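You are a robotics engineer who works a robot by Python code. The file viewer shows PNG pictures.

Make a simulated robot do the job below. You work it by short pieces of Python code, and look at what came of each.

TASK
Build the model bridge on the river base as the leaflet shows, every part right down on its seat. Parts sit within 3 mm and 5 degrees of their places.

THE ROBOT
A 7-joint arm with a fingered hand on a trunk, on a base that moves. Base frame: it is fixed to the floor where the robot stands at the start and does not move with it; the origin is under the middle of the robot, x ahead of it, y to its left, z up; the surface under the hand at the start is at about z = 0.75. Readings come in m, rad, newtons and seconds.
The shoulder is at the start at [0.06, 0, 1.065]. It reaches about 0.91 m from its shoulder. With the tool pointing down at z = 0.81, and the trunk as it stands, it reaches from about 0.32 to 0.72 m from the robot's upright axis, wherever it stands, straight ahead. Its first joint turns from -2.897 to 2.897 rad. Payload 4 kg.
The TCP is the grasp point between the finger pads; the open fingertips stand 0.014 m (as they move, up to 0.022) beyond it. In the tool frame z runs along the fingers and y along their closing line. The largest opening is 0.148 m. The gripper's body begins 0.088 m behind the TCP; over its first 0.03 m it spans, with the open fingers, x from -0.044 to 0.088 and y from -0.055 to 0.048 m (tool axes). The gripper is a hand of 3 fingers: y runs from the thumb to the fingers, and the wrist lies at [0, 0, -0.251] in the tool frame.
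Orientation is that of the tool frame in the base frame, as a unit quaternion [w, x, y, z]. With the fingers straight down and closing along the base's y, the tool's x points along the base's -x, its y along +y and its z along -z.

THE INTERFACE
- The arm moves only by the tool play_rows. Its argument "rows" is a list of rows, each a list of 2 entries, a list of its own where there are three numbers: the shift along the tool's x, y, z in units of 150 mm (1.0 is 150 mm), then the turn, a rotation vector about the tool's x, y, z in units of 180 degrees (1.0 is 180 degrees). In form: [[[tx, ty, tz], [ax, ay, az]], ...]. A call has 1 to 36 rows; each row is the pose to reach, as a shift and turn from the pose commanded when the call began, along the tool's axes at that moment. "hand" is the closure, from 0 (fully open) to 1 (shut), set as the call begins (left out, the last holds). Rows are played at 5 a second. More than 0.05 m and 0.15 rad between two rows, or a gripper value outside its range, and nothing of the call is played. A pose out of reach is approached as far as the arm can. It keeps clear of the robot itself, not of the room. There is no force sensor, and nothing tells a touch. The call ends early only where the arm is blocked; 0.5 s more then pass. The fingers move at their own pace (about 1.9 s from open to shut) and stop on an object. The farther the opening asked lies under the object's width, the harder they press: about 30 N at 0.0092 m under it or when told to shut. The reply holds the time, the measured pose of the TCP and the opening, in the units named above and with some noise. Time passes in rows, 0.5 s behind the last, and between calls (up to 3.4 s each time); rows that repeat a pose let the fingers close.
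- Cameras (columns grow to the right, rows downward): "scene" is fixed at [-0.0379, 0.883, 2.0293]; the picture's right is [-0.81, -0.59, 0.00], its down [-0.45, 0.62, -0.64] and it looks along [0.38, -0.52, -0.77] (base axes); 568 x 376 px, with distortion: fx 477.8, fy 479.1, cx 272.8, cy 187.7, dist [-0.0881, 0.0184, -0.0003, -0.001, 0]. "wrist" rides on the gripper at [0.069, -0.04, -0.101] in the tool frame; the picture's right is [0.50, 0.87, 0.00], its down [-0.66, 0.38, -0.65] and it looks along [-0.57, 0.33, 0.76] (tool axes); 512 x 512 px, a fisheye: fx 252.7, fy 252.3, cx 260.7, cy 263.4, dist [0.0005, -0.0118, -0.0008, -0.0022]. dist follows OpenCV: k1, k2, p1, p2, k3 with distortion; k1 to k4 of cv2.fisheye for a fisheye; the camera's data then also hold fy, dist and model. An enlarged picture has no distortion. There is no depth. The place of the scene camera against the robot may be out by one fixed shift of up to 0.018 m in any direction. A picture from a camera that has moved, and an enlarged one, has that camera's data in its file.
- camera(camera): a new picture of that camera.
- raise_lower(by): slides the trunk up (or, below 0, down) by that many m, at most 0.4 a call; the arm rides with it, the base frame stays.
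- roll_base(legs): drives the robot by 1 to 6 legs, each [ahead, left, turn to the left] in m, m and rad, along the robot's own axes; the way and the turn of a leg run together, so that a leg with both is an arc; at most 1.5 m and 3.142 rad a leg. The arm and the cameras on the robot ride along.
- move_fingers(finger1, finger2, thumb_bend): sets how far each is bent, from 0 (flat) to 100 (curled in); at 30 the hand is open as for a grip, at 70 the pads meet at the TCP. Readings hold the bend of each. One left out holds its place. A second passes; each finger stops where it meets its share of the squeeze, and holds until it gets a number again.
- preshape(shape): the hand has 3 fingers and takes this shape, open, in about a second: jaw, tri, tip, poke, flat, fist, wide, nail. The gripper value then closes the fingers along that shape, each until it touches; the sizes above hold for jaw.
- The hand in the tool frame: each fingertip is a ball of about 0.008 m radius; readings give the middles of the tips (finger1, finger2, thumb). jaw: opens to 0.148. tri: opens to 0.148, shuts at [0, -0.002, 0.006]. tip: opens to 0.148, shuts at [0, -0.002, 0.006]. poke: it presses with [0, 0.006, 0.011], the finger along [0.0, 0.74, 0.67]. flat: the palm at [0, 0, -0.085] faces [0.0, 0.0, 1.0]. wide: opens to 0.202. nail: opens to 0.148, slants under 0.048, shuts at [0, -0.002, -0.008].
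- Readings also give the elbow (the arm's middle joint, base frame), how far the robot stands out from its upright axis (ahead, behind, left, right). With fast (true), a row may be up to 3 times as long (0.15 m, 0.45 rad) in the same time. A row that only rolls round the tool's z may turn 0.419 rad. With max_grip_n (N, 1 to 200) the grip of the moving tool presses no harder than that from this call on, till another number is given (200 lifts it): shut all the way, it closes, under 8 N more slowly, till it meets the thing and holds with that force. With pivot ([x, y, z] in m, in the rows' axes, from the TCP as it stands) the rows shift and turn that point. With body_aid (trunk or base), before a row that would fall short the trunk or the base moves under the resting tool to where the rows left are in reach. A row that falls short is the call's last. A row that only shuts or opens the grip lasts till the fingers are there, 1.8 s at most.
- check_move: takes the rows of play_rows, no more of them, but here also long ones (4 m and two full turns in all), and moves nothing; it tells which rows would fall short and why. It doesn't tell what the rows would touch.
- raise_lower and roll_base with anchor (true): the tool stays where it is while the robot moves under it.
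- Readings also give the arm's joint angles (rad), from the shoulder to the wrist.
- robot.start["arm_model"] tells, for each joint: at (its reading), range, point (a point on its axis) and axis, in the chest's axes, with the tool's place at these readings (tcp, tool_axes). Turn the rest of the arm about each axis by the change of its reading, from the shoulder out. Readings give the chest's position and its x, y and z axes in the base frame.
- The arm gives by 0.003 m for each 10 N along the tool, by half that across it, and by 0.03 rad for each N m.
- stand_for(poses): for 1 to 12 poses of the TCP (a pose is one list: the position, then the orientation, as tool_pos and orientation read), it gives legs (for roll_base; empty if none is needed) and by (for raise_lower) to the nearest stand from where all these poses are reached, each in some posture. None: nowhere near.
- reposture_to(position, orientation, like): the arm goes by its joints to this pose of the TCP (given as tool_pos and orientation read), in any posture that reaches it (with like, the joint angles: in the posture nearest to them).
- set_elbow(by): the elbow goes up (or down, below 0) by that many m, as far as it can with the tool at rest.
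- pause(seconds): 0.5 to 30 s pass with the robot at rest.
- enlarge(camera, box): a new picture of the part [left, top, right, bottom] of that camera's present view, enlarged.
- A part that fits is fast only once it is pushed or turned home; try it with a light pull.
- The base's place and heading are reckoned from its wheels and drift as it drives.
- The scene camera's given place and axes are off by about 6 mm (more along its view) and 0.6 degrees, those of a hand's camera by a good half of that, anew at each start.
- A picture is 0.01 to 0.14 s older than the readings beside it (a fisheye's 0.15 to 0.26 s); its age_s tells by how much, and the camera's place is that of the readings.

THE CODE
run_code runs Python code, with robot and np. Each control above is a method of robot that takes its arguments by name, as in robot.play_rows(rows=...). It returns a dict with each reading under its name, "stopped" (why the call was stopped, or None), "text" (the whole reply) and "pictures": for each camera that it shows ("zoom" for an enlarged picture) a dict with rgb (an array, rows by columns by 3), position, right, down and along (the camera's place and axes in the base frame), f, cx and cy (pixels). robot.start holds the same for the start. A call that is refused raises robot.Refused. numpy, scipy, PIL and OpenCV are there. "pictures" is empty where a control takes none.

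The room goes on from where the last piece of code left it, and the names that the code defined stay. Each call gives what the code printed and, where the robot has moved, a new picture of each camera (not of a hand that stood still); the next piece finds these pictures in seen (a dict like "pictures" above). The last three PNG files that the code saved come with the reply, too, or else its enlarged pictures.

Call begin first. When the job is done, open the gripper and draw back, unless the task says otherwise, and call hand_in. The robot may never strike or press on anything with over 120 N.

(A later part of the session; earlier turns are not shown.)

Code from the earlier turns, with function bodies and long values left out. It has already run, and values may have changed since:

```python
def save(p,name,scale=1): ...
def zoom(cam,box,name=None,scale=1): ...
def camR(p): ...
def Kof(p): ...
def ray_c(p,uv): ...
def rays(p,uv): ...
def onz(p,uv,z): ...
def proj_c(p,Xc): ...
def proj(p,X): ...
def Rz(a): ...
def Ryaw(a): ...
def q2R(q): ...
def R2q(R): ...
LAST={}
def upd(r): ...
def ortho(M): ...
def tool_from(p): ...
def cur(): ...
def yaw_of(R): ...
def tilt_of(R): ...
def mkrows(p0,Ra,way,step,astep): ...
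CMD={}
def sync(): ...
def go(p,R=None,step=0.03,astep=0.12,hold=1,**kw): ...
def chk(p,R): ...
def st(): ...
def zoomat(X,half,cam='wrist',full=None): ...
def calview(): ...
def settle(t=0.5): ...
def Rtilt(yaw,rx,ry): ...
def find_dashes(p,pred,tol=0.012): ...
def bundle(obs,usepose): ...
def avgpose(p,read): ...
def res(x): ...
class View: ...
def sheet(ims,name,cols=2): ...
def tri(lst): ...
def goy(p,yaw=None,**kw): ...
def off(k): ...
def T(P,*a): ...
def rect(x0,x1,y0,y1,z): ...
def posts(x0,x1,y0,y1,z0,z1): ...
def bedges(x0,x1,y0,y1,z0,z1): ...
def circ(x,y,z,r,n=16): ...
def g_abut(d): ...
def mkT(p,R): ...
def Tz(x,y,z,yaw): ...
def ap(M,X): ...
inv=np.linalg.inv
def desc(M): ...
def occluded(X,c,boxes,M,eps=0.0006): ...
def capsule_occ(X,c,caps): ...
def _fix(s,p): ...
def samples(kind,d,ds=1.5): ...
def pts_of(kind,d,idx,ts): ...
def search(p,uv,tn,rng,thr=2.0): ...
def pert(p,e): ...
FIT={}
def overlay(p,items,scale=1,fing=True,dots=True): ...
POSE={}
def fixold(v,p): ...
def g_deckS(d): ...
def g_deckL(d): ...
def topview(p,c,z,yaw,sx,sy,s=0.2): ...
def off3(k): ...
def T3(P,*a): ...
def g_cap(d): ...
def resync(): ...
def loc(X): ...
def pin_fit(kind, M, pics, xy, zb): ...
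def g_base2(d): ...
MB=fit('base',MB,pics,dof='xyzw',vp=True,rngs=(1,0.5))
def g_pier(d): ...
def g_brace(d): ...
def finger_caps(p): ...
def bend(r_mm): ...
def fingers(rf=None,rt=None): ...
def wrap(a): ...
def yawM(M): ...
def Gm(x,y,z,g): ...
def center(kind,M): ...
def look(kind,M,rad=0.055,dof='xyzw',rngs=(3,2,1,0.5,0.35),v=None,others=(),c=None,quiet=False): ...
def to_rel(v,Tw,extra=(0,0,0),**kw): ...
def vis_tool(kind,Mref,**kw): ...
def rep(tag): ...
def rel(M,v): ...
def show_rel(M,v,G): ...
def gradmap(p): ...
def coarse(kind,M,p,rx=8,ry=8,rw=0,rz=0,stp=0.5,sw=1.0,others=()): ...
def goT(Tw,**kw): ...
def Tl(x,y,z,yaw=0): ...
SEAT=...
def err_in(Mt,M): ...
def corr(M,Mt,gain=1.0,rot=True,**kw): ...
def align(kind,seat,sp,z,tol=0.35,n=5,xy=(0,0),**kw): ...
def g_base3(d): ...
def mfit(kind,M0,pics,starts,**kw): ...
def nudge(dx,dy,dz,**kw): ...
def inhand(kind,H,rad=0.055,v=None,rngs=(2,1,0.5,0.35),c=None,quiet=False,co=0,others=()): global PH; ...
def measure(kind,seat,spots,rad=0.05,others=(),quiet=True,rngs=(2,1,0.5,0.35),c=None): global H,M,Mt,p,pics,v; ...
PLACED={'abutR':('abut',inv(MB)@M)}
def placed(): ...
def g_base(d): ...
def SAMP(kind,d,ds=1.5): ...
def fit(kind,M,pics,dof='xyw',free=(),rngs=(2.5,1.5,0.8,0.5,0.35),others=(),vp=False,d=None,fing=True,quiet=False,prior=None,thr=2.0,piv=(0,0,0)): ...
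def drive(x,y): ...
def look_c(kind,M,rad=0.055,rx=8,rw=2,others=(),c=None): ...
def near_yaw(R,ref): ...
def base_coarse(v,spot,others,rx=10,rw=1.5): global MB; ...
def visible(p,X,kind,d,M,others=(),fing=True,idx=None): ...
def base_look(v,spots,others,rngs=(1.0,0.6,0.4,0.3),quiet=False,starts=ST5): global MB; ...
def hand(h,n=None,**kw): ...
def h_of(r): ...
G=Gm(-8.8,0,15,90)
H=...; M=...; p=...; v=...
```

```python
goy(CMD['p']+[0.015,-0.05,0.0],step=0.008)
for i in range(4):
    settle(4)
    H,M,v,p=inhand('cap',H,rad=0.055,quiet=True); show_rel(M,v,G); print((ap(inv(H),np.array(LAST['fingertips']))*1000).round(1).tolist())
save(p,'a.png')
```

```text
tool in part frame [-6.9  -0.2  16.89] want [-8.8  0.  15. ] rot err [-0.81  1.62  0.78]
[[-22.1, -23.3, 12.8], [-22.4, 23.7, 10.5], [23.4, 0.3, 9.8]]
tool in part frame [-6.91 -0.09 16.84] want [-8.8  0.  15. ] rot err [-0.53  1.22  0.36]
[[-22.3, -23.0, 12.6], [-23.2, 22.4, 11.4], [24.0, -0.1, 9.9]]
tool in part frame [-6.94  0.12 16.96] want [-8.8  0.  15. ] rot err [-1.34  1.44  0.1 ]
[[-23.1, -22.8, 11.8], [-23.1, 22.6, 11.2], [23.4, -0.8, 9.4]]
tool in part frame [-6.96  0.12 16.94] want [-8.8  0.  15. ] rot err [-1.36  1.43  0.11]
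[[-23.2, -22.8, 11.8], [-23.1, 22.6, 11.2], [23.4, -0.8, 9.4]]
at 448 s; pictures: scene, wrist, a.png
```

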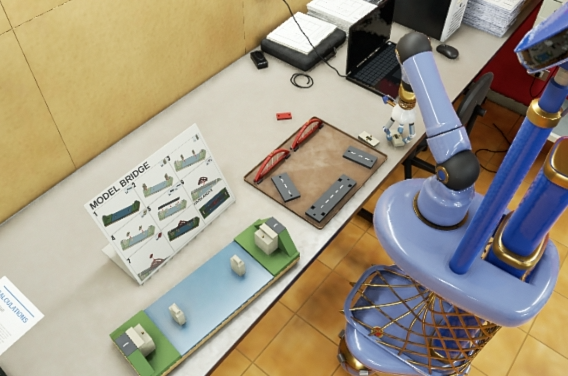

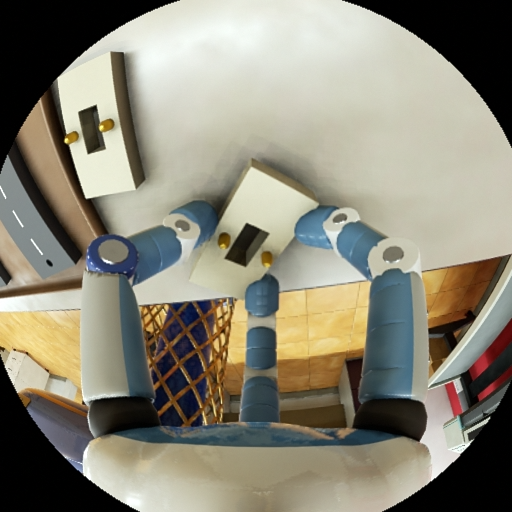

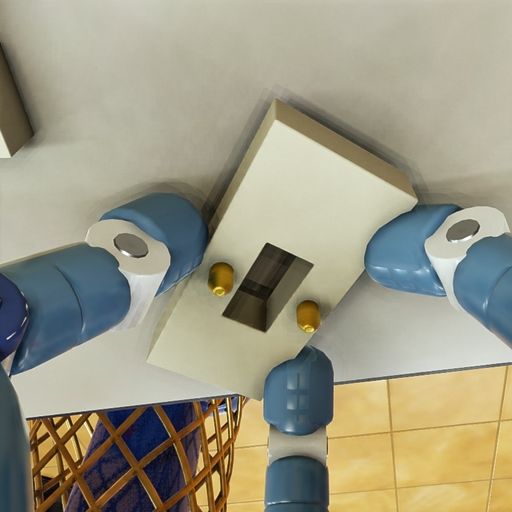

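```python
goy(CMD['p']+[0,0.02,0.10],step=0.02)
goy((0.47,-0.12,0.95),-120,step=0.025)
goy((0.47,-0.06,0.95),-20,step=0.025)
H,M,v,p=inhand('cap',H)
drive(0.03,0.32)
H,M,v,p=inhand('cap',H)
SEAT['capL']=PLACED['pierL'][1]@Tl(0,0,63)
Mt=MB@Tz(*SEAT['capL'][:3,3],0)@Tl(0,0,0,180); Tw=Mt@Tl(0,-15,60)@inv(H); print(yaw_of(Tw[:3,:3]))
goy(Tw[:3,3]+[0,0,0.02],near_yaw(Tw[:3,:3],0)); goT(Tw)
H,M,v,p=inhand('cap',H)
q=base_coarse(v,(140,0,30,80),[('cap',M)]+placed())
sheet([overlay(q,[('cap',M),('base',MB)]+placed(),2)],'a.png',1)
```

```text
cap (467.8 -67.3 932.7) yaw -110.04 lean(-0.63 1.45) | pts 190/197 inl 180 med 0.018 sd [0.05 0.03 0.08 0.13 0.1  0.04] {}
  moved in hand mm [-0.46 -0.14 -0.11] deg [-0.19  0.26  0.18]
robot [0.0295, 0.3067, -0.006] tool [0.5025 0.3213 0.9509] -20.304183893738944
cap (500.3 314.6 933.9) yaw -110.37 lean(-0.71 1.74) | pts 194/197 inl 180 med 0.027 sd [0.05 0.03 0.08 0.14 0.11 0.05] {}
  moved in hand mm [ 0.15  0.09 -0.11] deg [ 0.19 -0.22 -0.12]
-9.823420808763428
cap (490.2 578.0 892.7) yaw -99.82 lean(0.35 -0.26) | pts 194/198 inl 177 med 0.027 sd [0.05 0.04 0.08 0.14 0.1  0.04] {}
  moved in hand mm [-0.02  0.04 -0.02] deg [-0.07  0.15  0.1 ]
base (483.0 467.2 751.6) yaw 80.32 lean(0.13 0.08) | pts 159/168 inl 112 med 0.097 sd [0.03 0.07 0.22 0.07] {}
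at 465 s; pictures: scene, wrist, a.png
```

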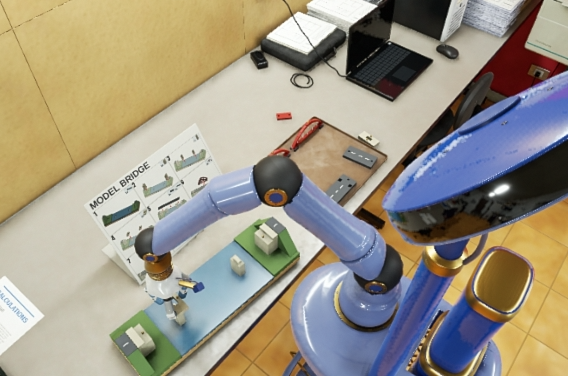

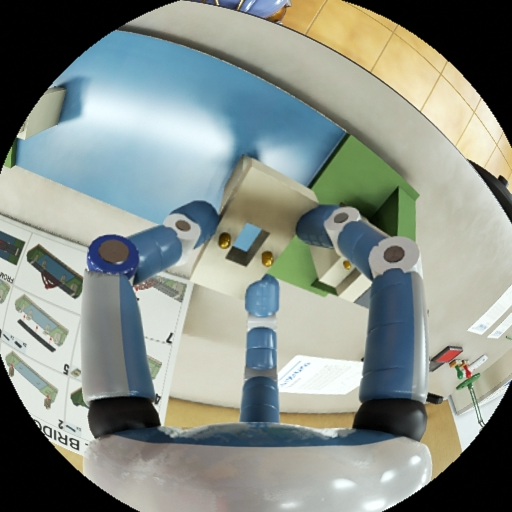

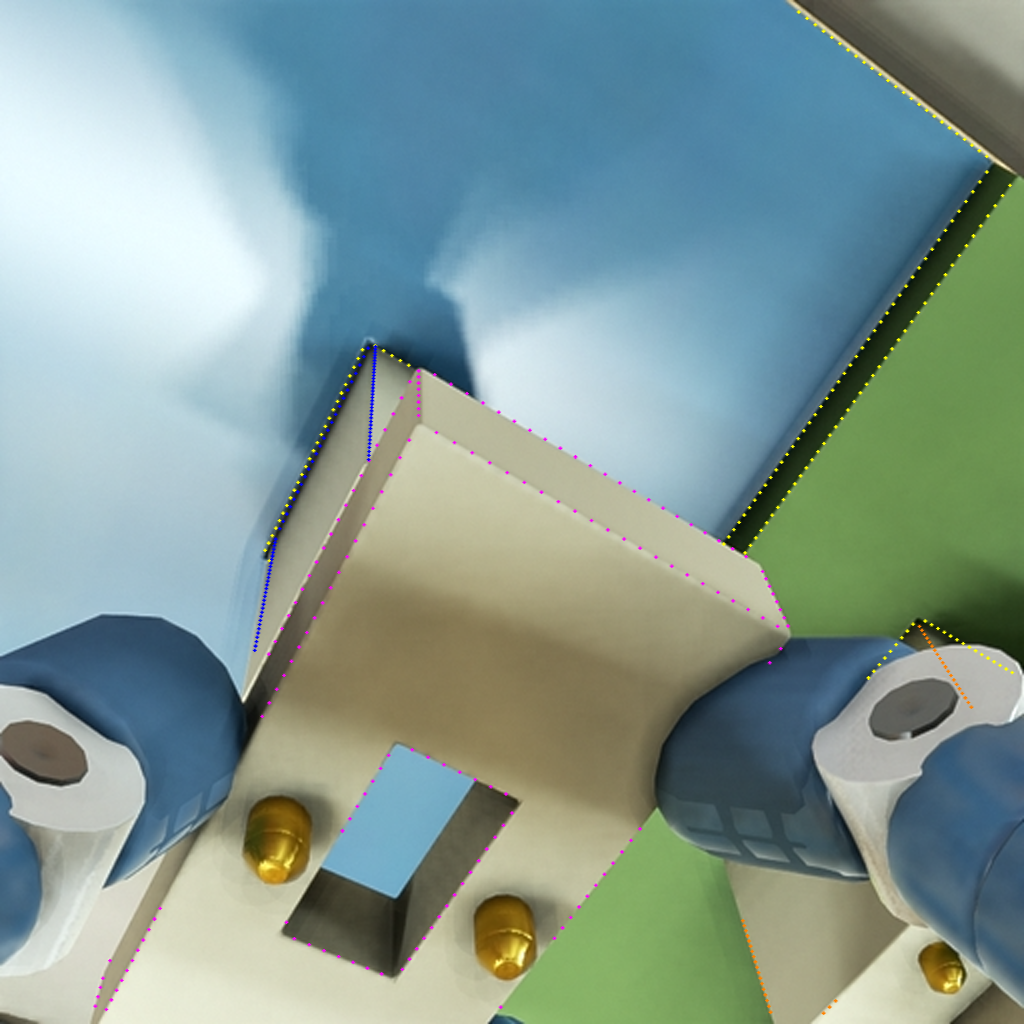

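```python
def refresh(name,v,held=(),rad=0.04,dof='xyzw',c=None):
    k,L=PLACED[name]; M0=MB@L
    q=v.zoom(center(k,M0) if c is None else ap(M0,np.array(c)/1000),rad=rad)
    oth=[('base',MB)]+[(kk,MB@LL) for n,(kk,LL) in PLACED.items() if n!=name]+list(held)
    Mn=fit(k,M0,[q],dof=dof,rngs=(2,1,0.5,0.35),others=oth,quiet=True,prior=[3 if a in 'xyw' else 0.3 for a in dof])
    PLACED[name]=(k,inv(MB)@Mn); print(name,desc(PLACED[name][1]),FIT['inl'],FIT['nvis'],'was',desc(L)); return q
Mt=MB@Tz(*SEAT['capL'][:3,3],180)
goT(Mt@Tl(0,45,40)@inv(H),step=0.015)
H,M,v,p=inhand('cap',H)
sp=[(160,65,35,35),(60,60,30,35),(150,-80,35,35)]
pics=base_look(v,sp,[('cap',M)]+placed())
q=refresh('pierL',v,[('cap',M)])
sheet([overlay(q,[('cap',M),('base',MB)]+placed(),2)],'a.png',1)
```

```text
cap (545.0 568.5 872.9) yaw -99.75 lean(0.17 0.17) | pts 193/197 inl 180 med 0.026 sd [0.05 0.03 0.08 0.14 0.1  0.04] {}
  moved in hand mm [ 0.02 -0.    0.02] deg [ 0.01 -0.04 -0.  ]
base (482.6 466.5 750.7) yaw 80.29 lean(-0.01 0.10) 608 930
pierL (110.7 0.1 20.7) yaw 0.21 lean(-0.07 0.11) 89 234 was (111.0 0.4 20.7) yaw -0.08 lean(-0.07 0.11)
at 467 s; pictures: scene, wrist, a.png
```

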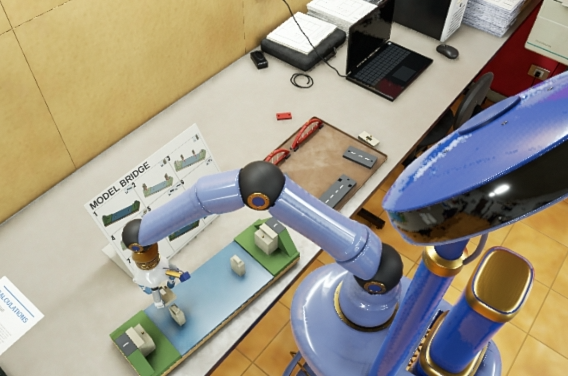

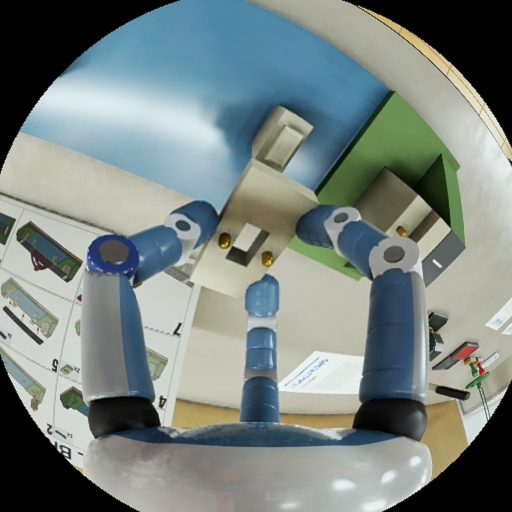

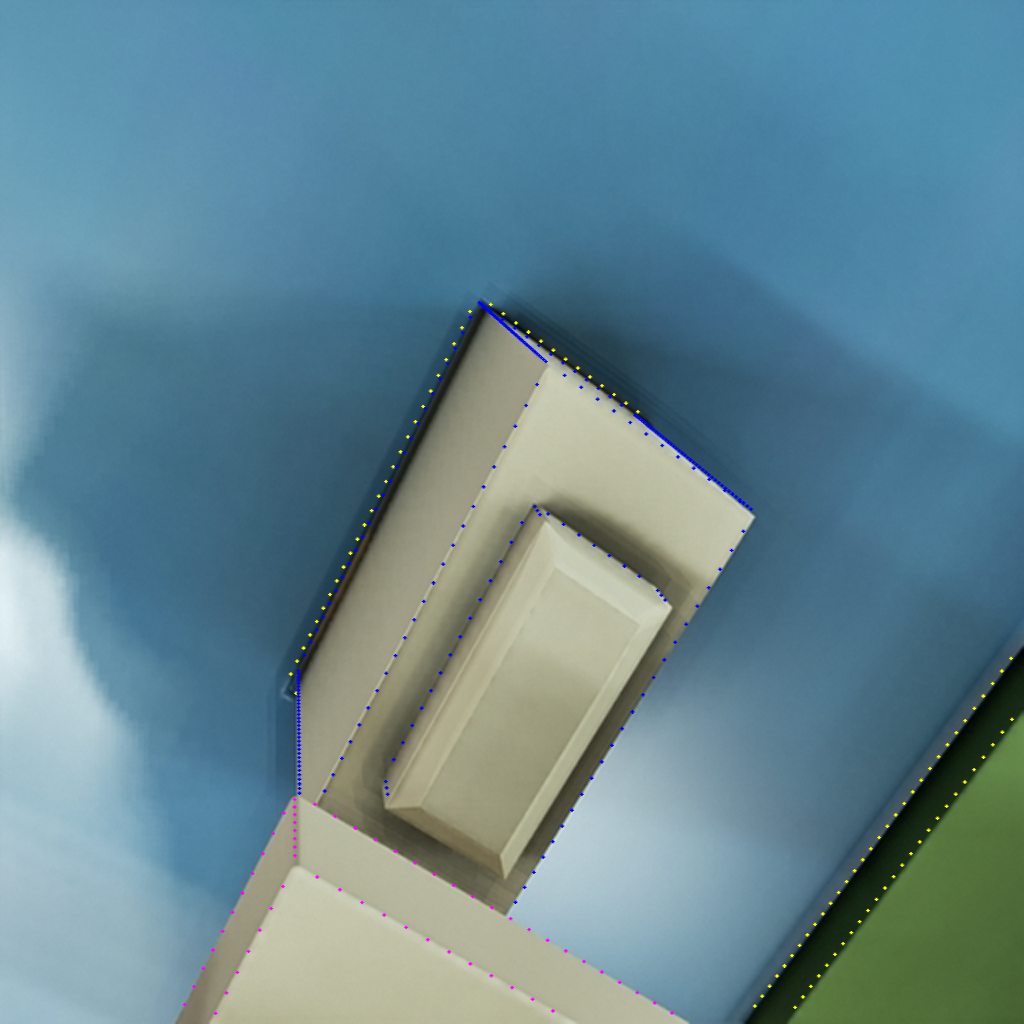

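```python
SEAT['capL']=Tl(110.8,0.2,83.6,180); Mt=MB@SEAT['capL']; kw=dict(rad=0.055,others=placed())
corr(M,Mt@Tl(0,0,25),step=0.01); e,r=measure('cap','capL',sp,**kw)
corr(M,Mt@Tl(0,0,16),step=0.003); e,r=measure('cap','capL',sp,**kw)
nudge(-e[0]*0.7,-e[1]*0.7,12.5-e[2],step=0.0015); e,r=measure('cap','capL',sp,**kw)
sheet([overlay(p,[('cap',M),('base',MB)]+placed(),2)],'a.png',1)
zoom('scene',[150,280,210,335],'b.png')
```

```text
err mm [-0.92 -0.68 26.68] deg [-0.26  0.02  0.02] | slip [-0.05 -0.   -0.02] [-0.02  0.14 -0.01] | fits (178, 198) (550, 712) | base [483.9 467.6 751.1] 80.17 | lag [ 0.1  1.5 -0.1]
err mm [ 0.54  0.34 16.98] deg [0.34 0.32 0.01] | slip [ 0.02 -0.02  0.04] [-0.04 -0.05 -0.  ] | fits (164, 197) (581, 797) | base [483.1 466.6 750.7] 80.22 | lag [-0.2 -0.4  0.5]
err mm [-0.49  0.04 12.34] deg [ 0.47  0.32 -0.  ] | slip [-0.   -0.02  0.02] [-0.02  0.02  0.  ] | fits (173, 198) (594, 821) | base [481.9 466.4 751.1] 80.28 | lag [-1.2  0.1  0.8]
at 473 s; pictures: scene, wrist, a.png, b.png
```

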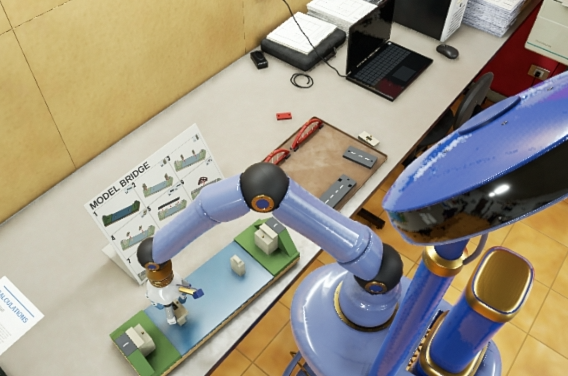

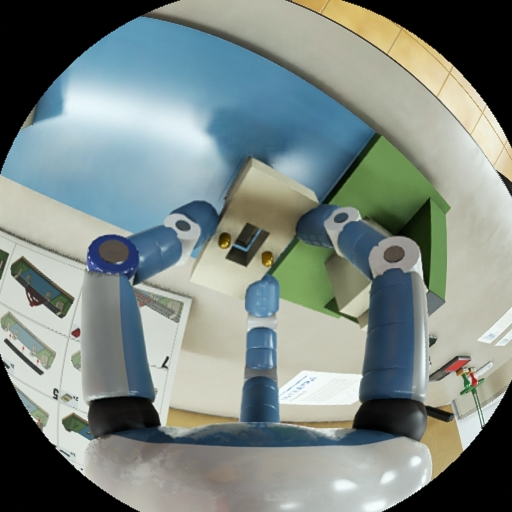

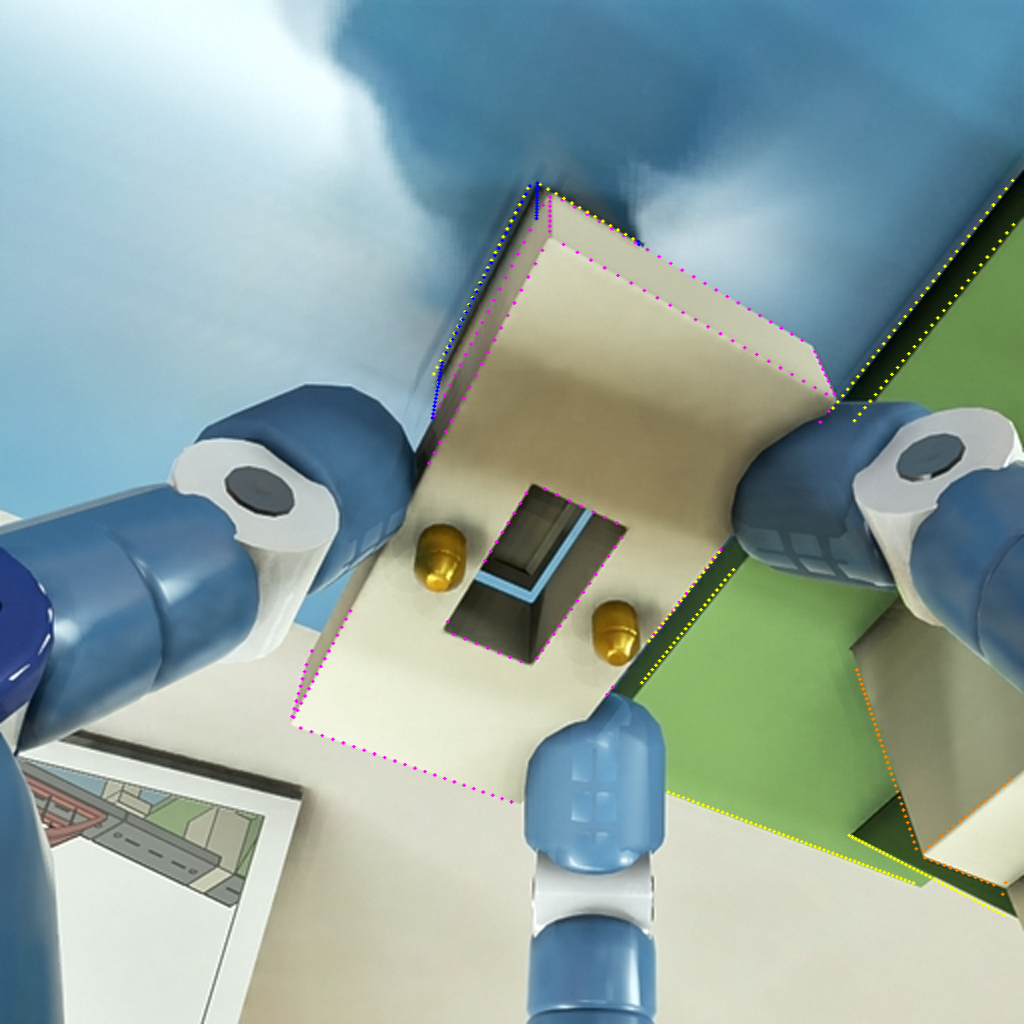

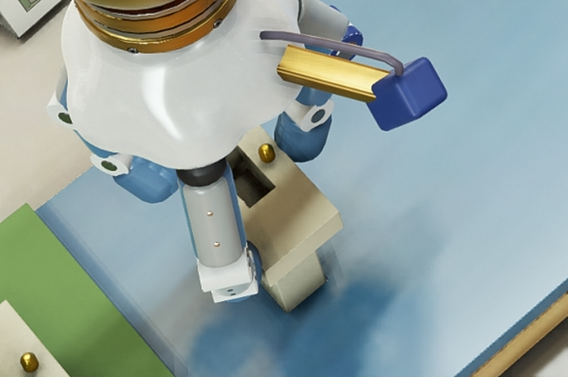

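```python
nudge(0.3,0,-5,step=0.0015); e,r=measure('cap','capL',sp,**kw)
if e[2]<8.5:
    nudge(0,0,-4,step=0.0015); e,r=measure('cap','capL',sp,**kw)
    if e[2]<4.5:
        nudge(0,0,-e[2]-0.6,step=0.0015); e,r=measure('cap','capL',sp,**kw)
sheet([overlay(p,[('cap',M),('base',MB)]+placed(),2)],'a.png',1)
zoom('scene',[150,280,210,335],'b.png')
```

```text
err mm [-0.26  0.3   6.78] deg [0.04 0.23 0.06] | slip [ 0.02 -0.06  0.09] [-0.34 -0.09  0.05] | fits (170, 199) (584, 810) | base [483.4 466.9 751.7] 80.32 | lag [0.4 0.7 0.7]
err mm [1.15 0.07 1.87] deg [0.1  0.36 0.03] | slip [-0.05  0.02 -0.07] [ 0.06  0.13 -0.03] | fits (180, 199) (578, 790) | base [482.2 467.  751.5] 80.21 | lag [-1.  -0.8 -0.2]
err mm [0.46 0.91 0.81] deg [-0.07  0.24  0.  ] | slip [ 0.03 -0.04  0.07] [-0.05 -0.13 -0.04] | fits (172, 198) (568, 799) | base [483.2 467.1 750.3] 80.23 | lag [ 0.7  0.  -0.2]
at 477 s; pictures: scene, wrist, a.png, b.png
```

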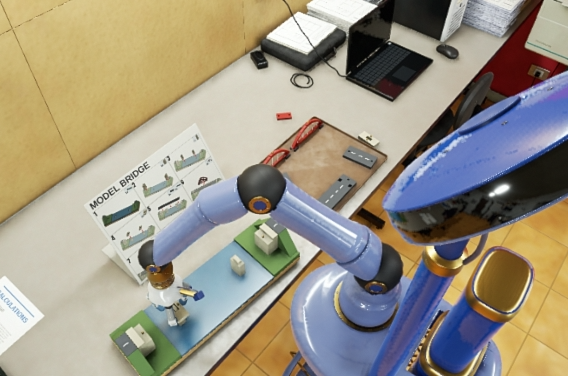

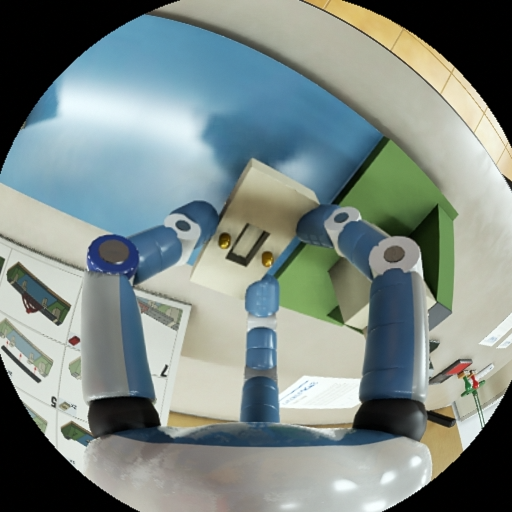

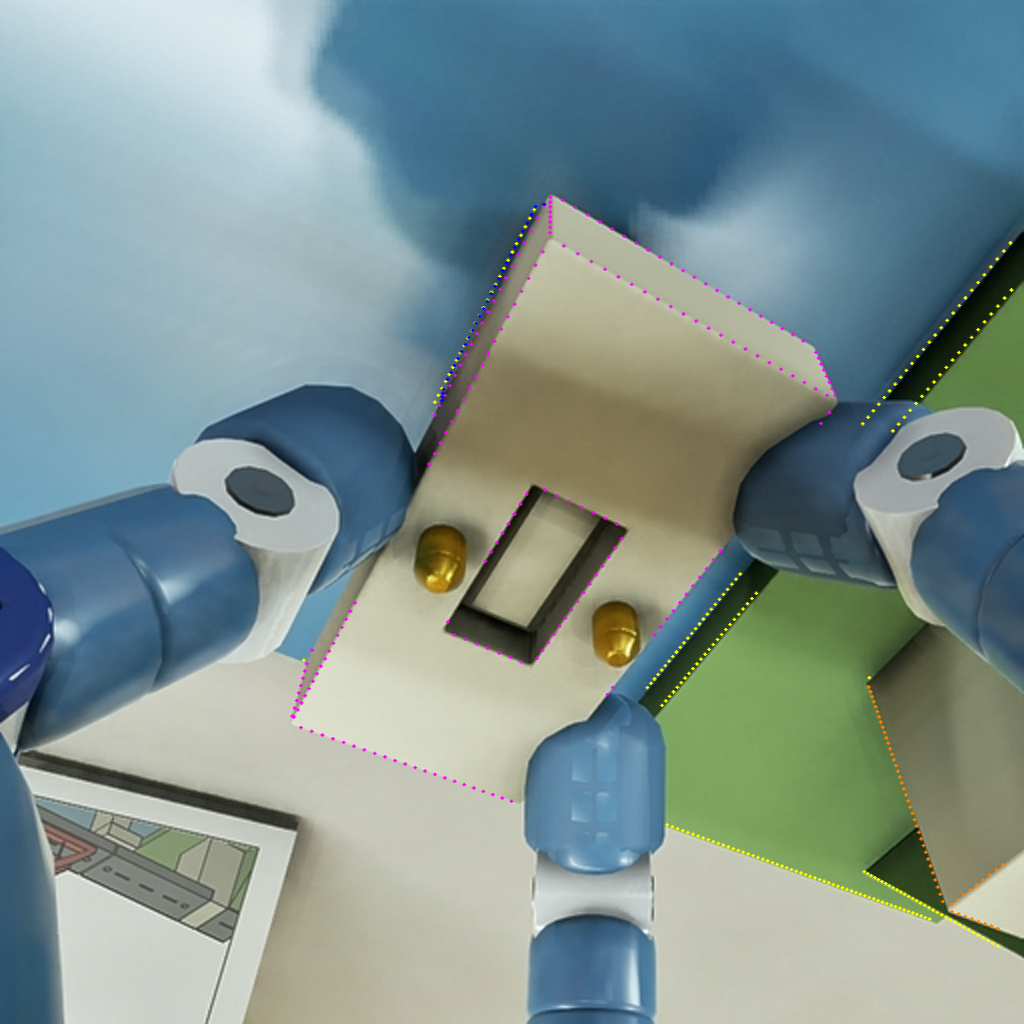

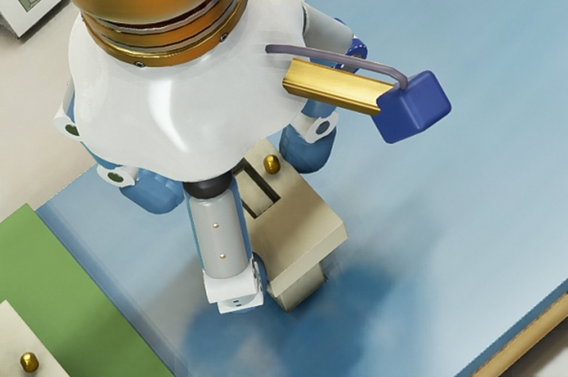

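```python
nudge(-0.3,-0.4,-1.2,step=0.001); e,r=measure('cap','capL',sp,**kw)
hand(h_of(44))
nudge(0,0,3)
H=inv(mkT(*cur()))@Mt
e,r=measure('cap','capL',sp,rngs=(3,2,1,0.5,0.35),**kw)
print('tips in part frame',ap(inv(H),np.array(LAST['fingertips']))*1000)
sheet([overlay(p,[('cap',M),('base',MB)]+placed(),1),zoom('scene',[150,280,210,335])],'a.png',2)
```

```text
err mm [-0.12  0.27  0.53] deg [ 0.49  0.31 -0.21] | slip [0.3  0.19 1.16] [ 0.5   0.11 -0.21] | fits (184, 205) (563, 793) | base [482.8 466.7 751.8] 80.19 | lag [0.2 0.2 1.1]
tips [[37.0, 21.3, 6.0], [-37.3, 21.9, 6.0], [-0.1, -44.1, 5.8]] w 0.0709
err mm [0.01 0.13 0.56] deg [ 0.47  0.2  -0.12] | slip [-0.25  0.25 -0.27] [ 0.39  0.13 -0.07] | fits (254, 269) (612, 832) | base [483.1 466.8 750.8] 80.20 | lag [ 0.7  0.7 -0.7]
tips in part frame [[-28.7712 -36.9674  13.5026]
 [-29.5151  37.3118  11.8008]
 [ 36.5442   0.2195  11.347 ]]
at 482 s; pictures: scene, wrist, a.png
```

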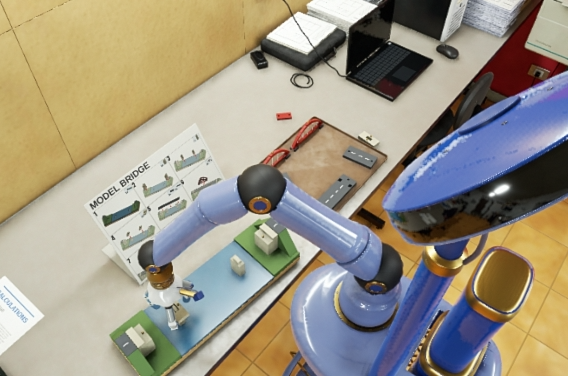

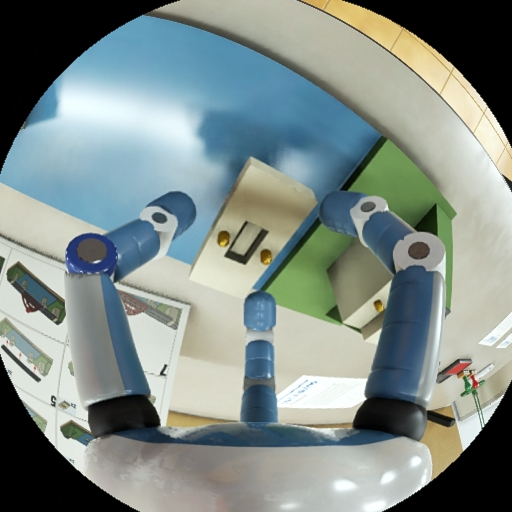

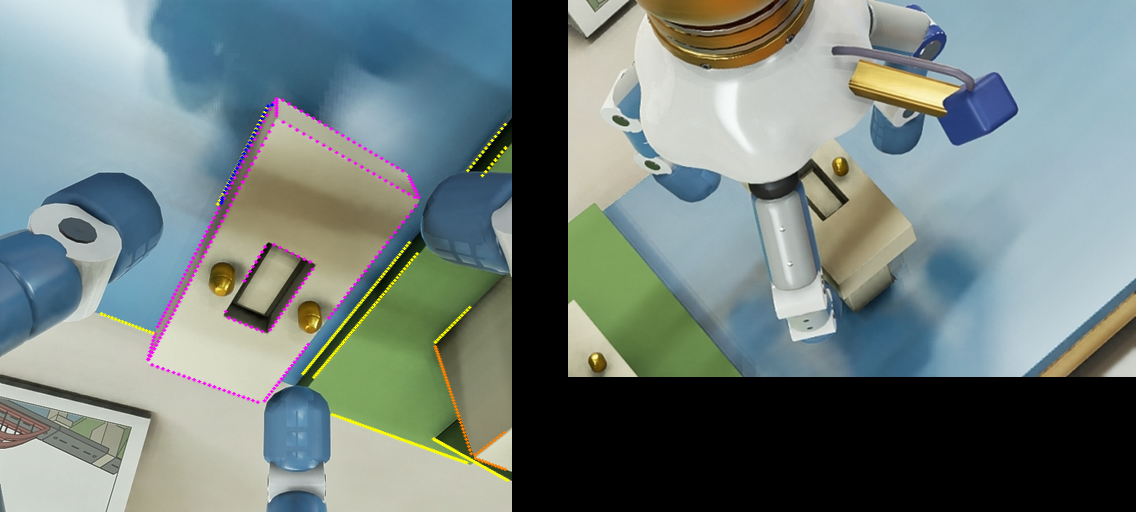

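```python
PLACED['capL']=('cap',inv(MB)@M)
nudge(0,0,25,step=0.008); nudge(0,0,90,step=0.025)
goy((0.48,0.30,0.96),-70)
drive(0.0,-0.08)
hand(h_of(50))
goy((0.42,-0.36,0.90),-120); goy((0.42,-0.37,0.87),-120)
M,v,pa=look_c('cap',POSE['cap1'],0.07,12); Ma=M
G=Gm(-8.8,0,15,90); Tw=M@G
goy(Tw[:3,3]+[0,0,0.07],near_yaw(Tw[:3,:3],-200)); goy(CMD['p']+[0,0,-0.02],step=0.01)
M,v,pb=look('cap',M,0.065); POSE['cap1']=M
print(inv(Ma)@np.r_[pa['position'],1],inv(M)@np.r_[pb['position'],1])
ims=[]
for z in (6,9,12):
    ims+=[topview(pp,ap(MM,(0.025,0,0)),MM[2,3]+z/1000,yawM(MM)-90,45,25,0.15) for pp,MM in((pa,Ma),(pb,M))]
sheet(ims,'a.png',2)
```

```text
robot [-0.0016, -0.0718, -0.007] tool [ 0.448  -0.0751  0.9597] -69.4404856909182
tips [[42.8, 24.1, 6.2], [-43.5, 25.2, 6.8], [-0.6, -48.8, 6.4]] w 0.0824
cap (423.3 -371.1 750.9) yaw 78.43 lean(0.00 0.00) | pts 237/243 inl 220 med 0.028 sd [0.02 0.04 0.09 0.04] {}
cap (424.5 -371.3 750.9) yaw 78.47 lean(0.00 0.00) | pts 216/276 inl 210 med 0.023 sd [0.03 0.02 0.08 0.04] {}
[0.078  0.0185 0.2163 1.    ] [ 0.0288 -0.0682  0.1634  1.    ]
at 500 s; pictures: scene, wrist, a.png
```

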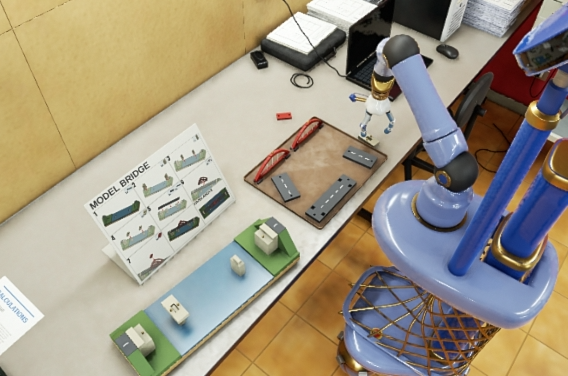

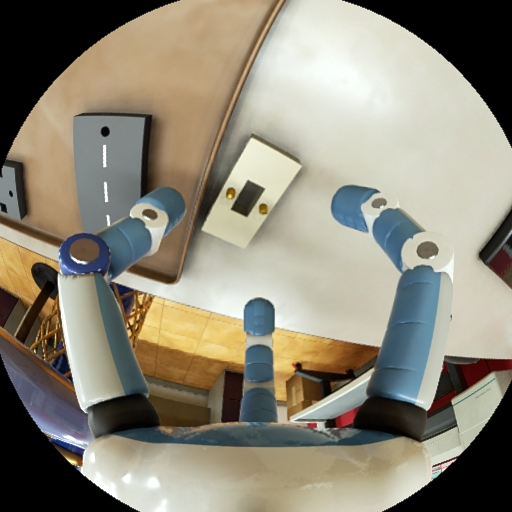

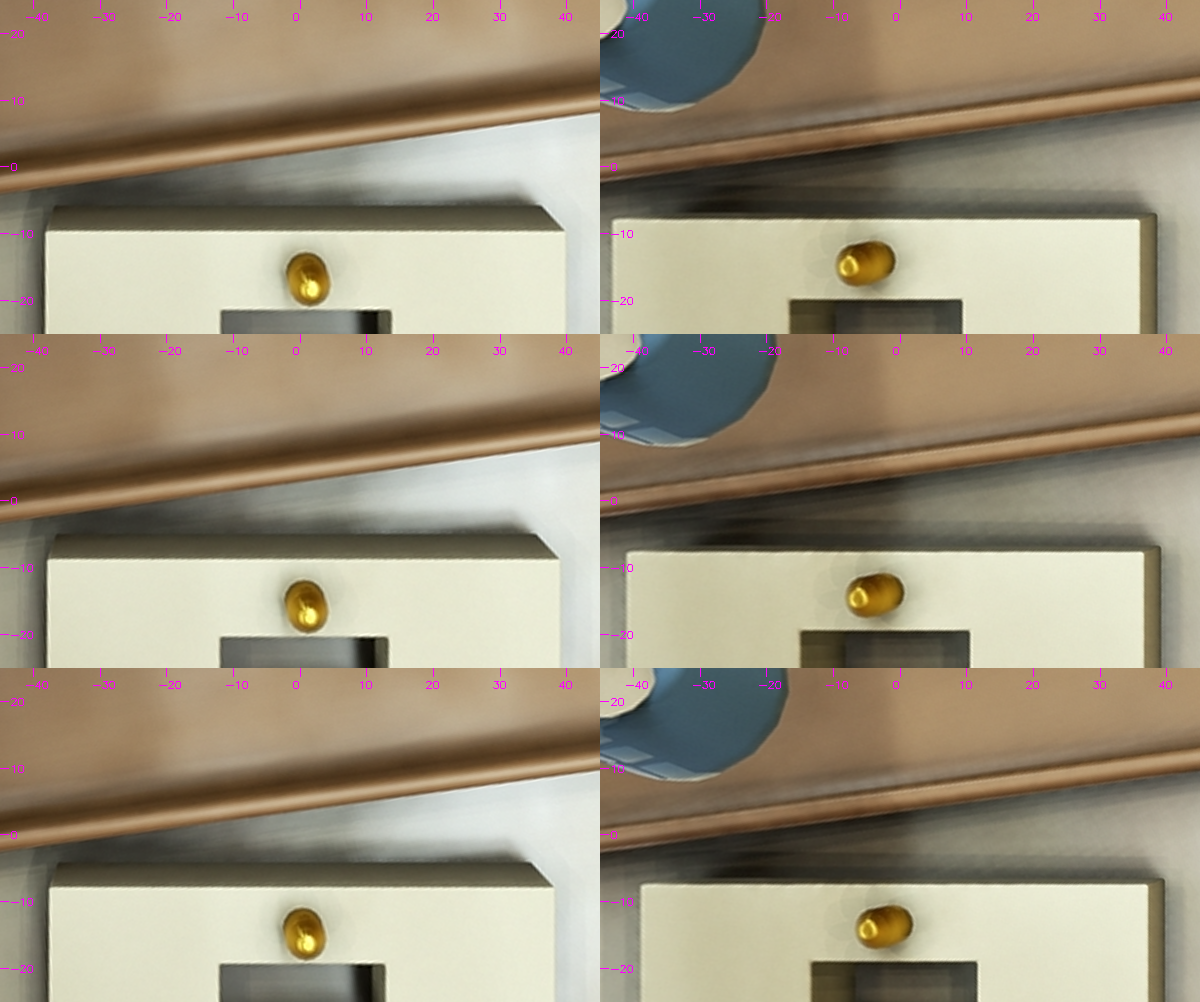

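```python
print(LAST['fingertips'])
Gd=Gm(-49.0,0,26.0,90)
to_rel(v,M@Gd,(0,0,0.018),step=0.008)
M,v,p=look('cap',M,0.06); show_rel(M,v,Gd)
to_rel(v,M@Gd,(0,0,0.006),step=0.004)
M,v,p=look('cap',M,0.06); show_rel(M,v,Gd)
to_rel(v,M@Gd,step=0.002)
M,v,p=look('cap',M,0.06); show_rel(M,v,Gd)
Mt=M.copy(); nudge(-28,0,0,step=0.003)
M,v,p=look_c('cap',M@Tl(-26,0,0),0.07,6,8); show_rel(M,v,Gd)
sheet([overlay(p,[('cap',M)],1),zoom('scene',[345,110,405,165])],'a.png',2)
```

```text
[[0.0428, 0.0241, 0.0062], [-0.0435, 0.0252, 0.0068], [-0.0006, -0.0488, 0.0064]]
step mm [ -6.58 -38.99 -21.13] dyaw 0.05
cap (424.0 -371.7 751.0) yaw 78.41 lean(0.00 0.00) | pts 166/177 inl 159 med 0.024 sd [0.04 0.02 0.09 0.05] {}
tool in part frame [-47.39   0.09  43.15] want [-49.   0.  26.] rot err [ 0.08 -0.09  0.02]
step mm [ -0.23  -1.59 -11.15] dyaw -0.02
cap (423.4 -372.1 750.7) yaw 78.43 lean(0.00 0.00) | pts 160/167 inl 152 med 0.027 sd [0.04 0.02 0.09 0.05] {}
tool in part frame [-49.22  -1.16  33.91] want [-49.   0.  26.] rot err [ 0.07 -0.09  0.03]
step mm [-1.09  0.45 -7.91] dyaw -0.03
cap (423.8 -372.5 751.2) yaw 78.38 lean(0.00 0.00) | pts 159/166 inl 145 med 0.025 sd [0.04 0.02 0.08 0.05] {}
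tool in part frame [-49.72   1.32  25.65] want [-49.   0.  26.] rot err [ 0.11 -0.09  0.03]
cap (418.9 -399.1 750.4) yaw 78.11 lean(0.00 0.00) | pts 160/166 inl 145 med 0.035 sd [0.03 0.02 0.08 0.05] {}
tool in part frame [-50.55   1.59  24.97] want [-49.   0.  26.] rot err [ 0.12 -0.12  0.32]
at 508 s; pictures: scene, wrist, a.png
```

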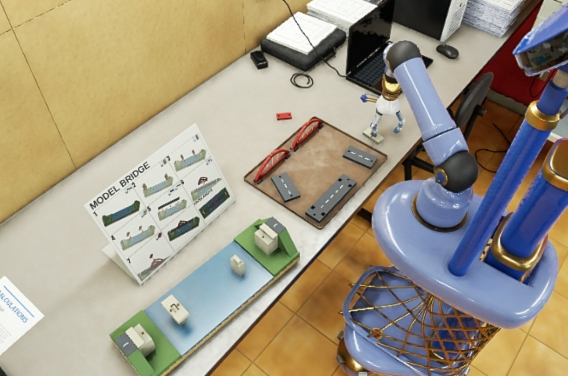

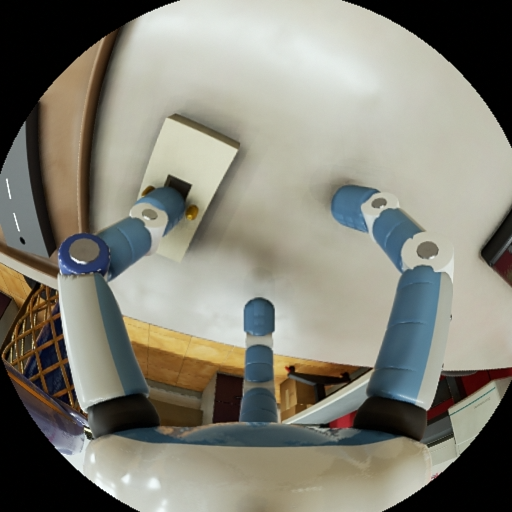

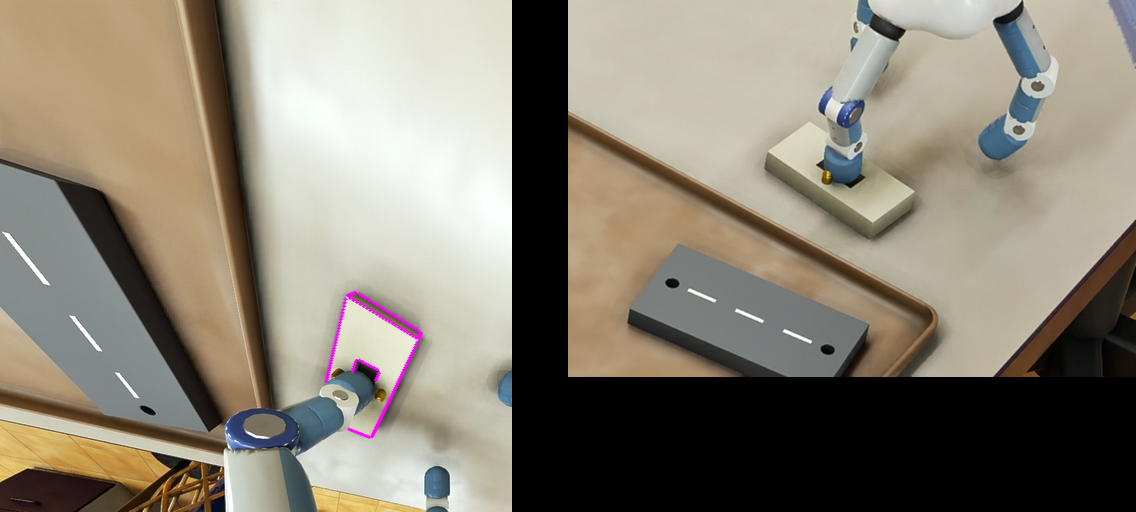

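```python
POSE['cap1']=M
nudge(1.0,0,3,step=0.002); nudge(0,0,20,step=0.006)
hand(h_of(42),max_grip_n=10)
G=Gm(-8.8,0,14.7,90)
goy((M@G)[:3,3]+[0,0,0.033],step=0.012)
M,v,p=look('cap',M,0.055); show_rel(M,v,G)
for dz in (0.018,0.004,0):
    to_rel(v,M@G,(0,0,dz),step=0.004)
    M,v,p=look('cap',M,0.055,quiet=True); show_rel(M,v,G)
hand(h_of(33)); hand(h_of(30.5))
H=inv(mkT(v.p,v.R))@M
for i in range(3):
    settle(2)
    H,M,v,p=inhand('cap',H,rad=0.055,rngs=(3,2,1,0.5,0.35),quiet=True); show_rel(M,v,G); print((ap(inv(H),np.array(LAST['fingertips']))*1000).round(1).tolist())
goy(CMD['p']+[0,0,0.015],step=0.004)
for i in range(3):
    settle(2)
    H,M,v,p=inhand('cap',H,rad=0.055,rngs=(3,2,1,0.5,0.35),quiet=True); show_rel(M,v,G); print(M[2,3],(ap(inv(H),np.array(LAST['fingertips']))*1000).round(1).tolist())
sheet([overlay(p,[('cap',M)],1)],'a.png',1)
```

```text
tips [[35.9, 20.3, 5.8], [-36.7, 21.4, 5.6], [0.0, -40.8, 5.4]] w 0.0657
cap (418.9 -398.9 750.4) yaw 78.21 lean(0.00 0.00) | pts 246/257 inl 202 med 0.038 sd [0.04 0.02 0.08 0.04] {}
tool in part frame [-10.7   -0.61  48.26] want [-8.8  0.  14.7] rot err [ 0.1  -0.02  0.24]
step mm [ -0.21   1.98 -15.56] dyaw -0.24
tool in part frame [-8.15 -0.56 33.75] want [-8.8  0.  14.7] rot err [ 0.1  -0.11  0.22]
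step mm [ -0.68  -0.52 -15.05] dyaw -0.22
tool in part frame [-8.34  0.78 17.52] want [-8.8  0.  14.7] rot err [ 0.08 -0.04 -0.33]
step mm [ 0.67 -0.61 -2.82] dyaw 0.33
tool in part frame [-9.89  0.65 14.94] want [-8.8  0.  14.7] rot err [0.09 0.02 0.18]
tips [[27.6, 16.8, 5.5], [-27.0, 15.8, 6.3], [-1.0, -33.6, 6.3]] w 0.0479
tips [[22.1, 15.7, 4.6], [-21.8, 16.6, 4.4], [0.1, -32.0, 5.6]] w 0.045
tool in part frame [-7.64  0.67 14.85] want [-8.8  0.  14.7] rot err [-0.31 -0.52 -0.01]
[[-23.8, -21.8, 9.8], [-23.5, 24.0, 9.7], [24.4, 0.5, 9.5]]
tool in part frame [-6.93  0.64 15.15] want [-8.8  0.  14.7] rot err [-0.26 -0.19  0.22]
[[-24.6, -24.7, 10.6], [-24.4, 24.8, 9.4], [23.8, 0.4, 8.5]]
tool in part frame [-6.88  0.61 15.2 ] want [-8.8  0.  14.7] rot err [-0.28 -0.27  0.26]
[[-24.5, -24.8, 10.6], [-24.4, 24.8, 9.4], [23.8, 0.4, 8.5]]
tool in part frame [-6.95  0.56 15.46] want [-8.8  0.  14.7] rot err [-0.23 -0.7   0.27]
0.7632434072708011 [[-24.6, -24.8, 10.7], [-24.4, 24.8, 9.5], [23.8, 0.4, 9.0]]
tool in part frame [-6.93  0.55 15.46] want [-8.8  0.  14.7] rot err [-0.25 -0.71  0.28]
0.7632369329333223 [[-24.5, -24.9, 10.8], [-24.4, 24.7, 9.5], [23.9, 0.4, 9.0]]
tool in part frame [-6.93  0.55 15.47] want [-8.8  0.  14.7] rot err [-0.25 -0.71  0.28]
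0.7632326539466736 [[-24.5, -24.9, 10.8], [-24.4, 24.7, 9.5], [23.9, 0.4, 9.0]]
at 540 s; pictures: scene, wrist, a.png
```

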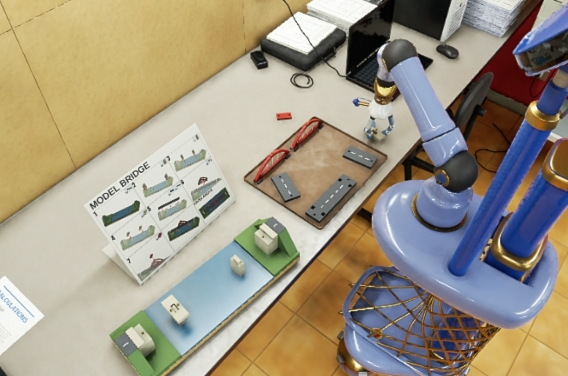

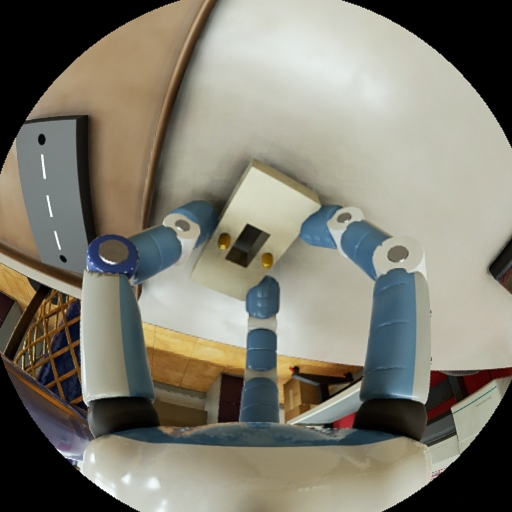

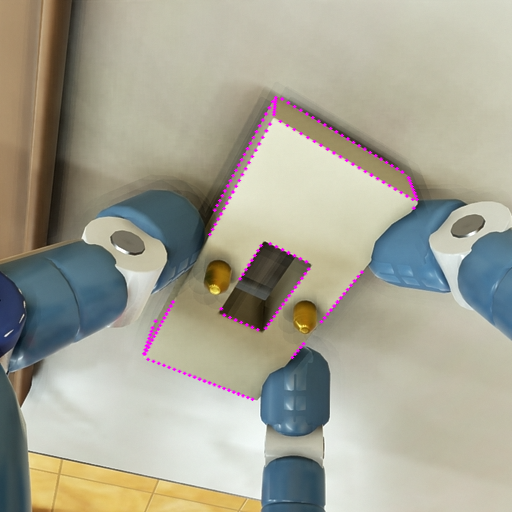

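```python
goy(CMD['p']+[0,0.02,0.10],step=0.02)
goy((0.47,-0.12,0.95),-100,step=0.025)
goy((0.48,-0.04,0.95),-15,step=0.025)
drive(0.01,0.28)
H,M,v,p=inhand('cap',H)
SEAT['capR']=Tl(-110,-0.2,83.8,180); Mt=MB@SEAT['capR']
Tw=Mt@Tl(0,48,45)@inv(H)
goy(Tw[:3,3]+[0,0,0.03],near_yaw(Tw[:3,:3],0)); goT(Tw,step=0.01)
H,M,v,p=inhand('cap',H)
q=base_coarse(v,(-140,0,30,80),[('cap',M)]+placed())
sp=[(-160,65,35,35),(-165,-60,35,35),(-60,-85,30,30),(-70,70,30,30)]
pics=base_look(v,sp,[('cap',M)]+placed())
q=refresh('pierR',v,[('cap',M)])
sheet([overlay(q,[('cap',M),('base',MB)]+placed(),2)],'a.png',1)
```

```text
robot [0.012, 0.2674, -0.005] tool [0.4933 0.3033 0.9502] -15.153598401163116
cap (491.0 296.7 934.5) yaw -105.76 lean(-0.05 -0.26) | pts 199/203 inl 187 med 0.023 sd [0.05 0.03 0.08 0.13 0.1  0.05] {}
  moved in hand mm [ 0.11 -0.01 -0.19] deg [-0.26 -0.15 -0.33]
cap (513.3 351.8 878.7) yaw -100.04 lean(0.21 -0.26) | pts 200/203 inl 191 med 0.021 sd [0.05 0.03 0.08 0.13 0.09 0.04] {}
  moved in hand mm [ 0.01 -0.   -0.04] deg [-0.01  0.04  0.  ]
base (481.1 468.7 750.7) yaw 80.35 lean(0.21 0.09) | pts 568/626 inl 308 med 0.118 sd [0.02 0.02 0.03 0.01] {}
base (480.9 468.8 750.7) yaw 80.42 lean(-0.17 0.09) 759 1384
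pierR (-110.0 -0.6 20.7) yaw 0.18 lean(-0.17 0.09) 69 183 was (-110.0 -0.2 20.6) yaw 0.23 lean(-0.17 0.09)
at 555 s; pictures: scene, wrist, a.png
```

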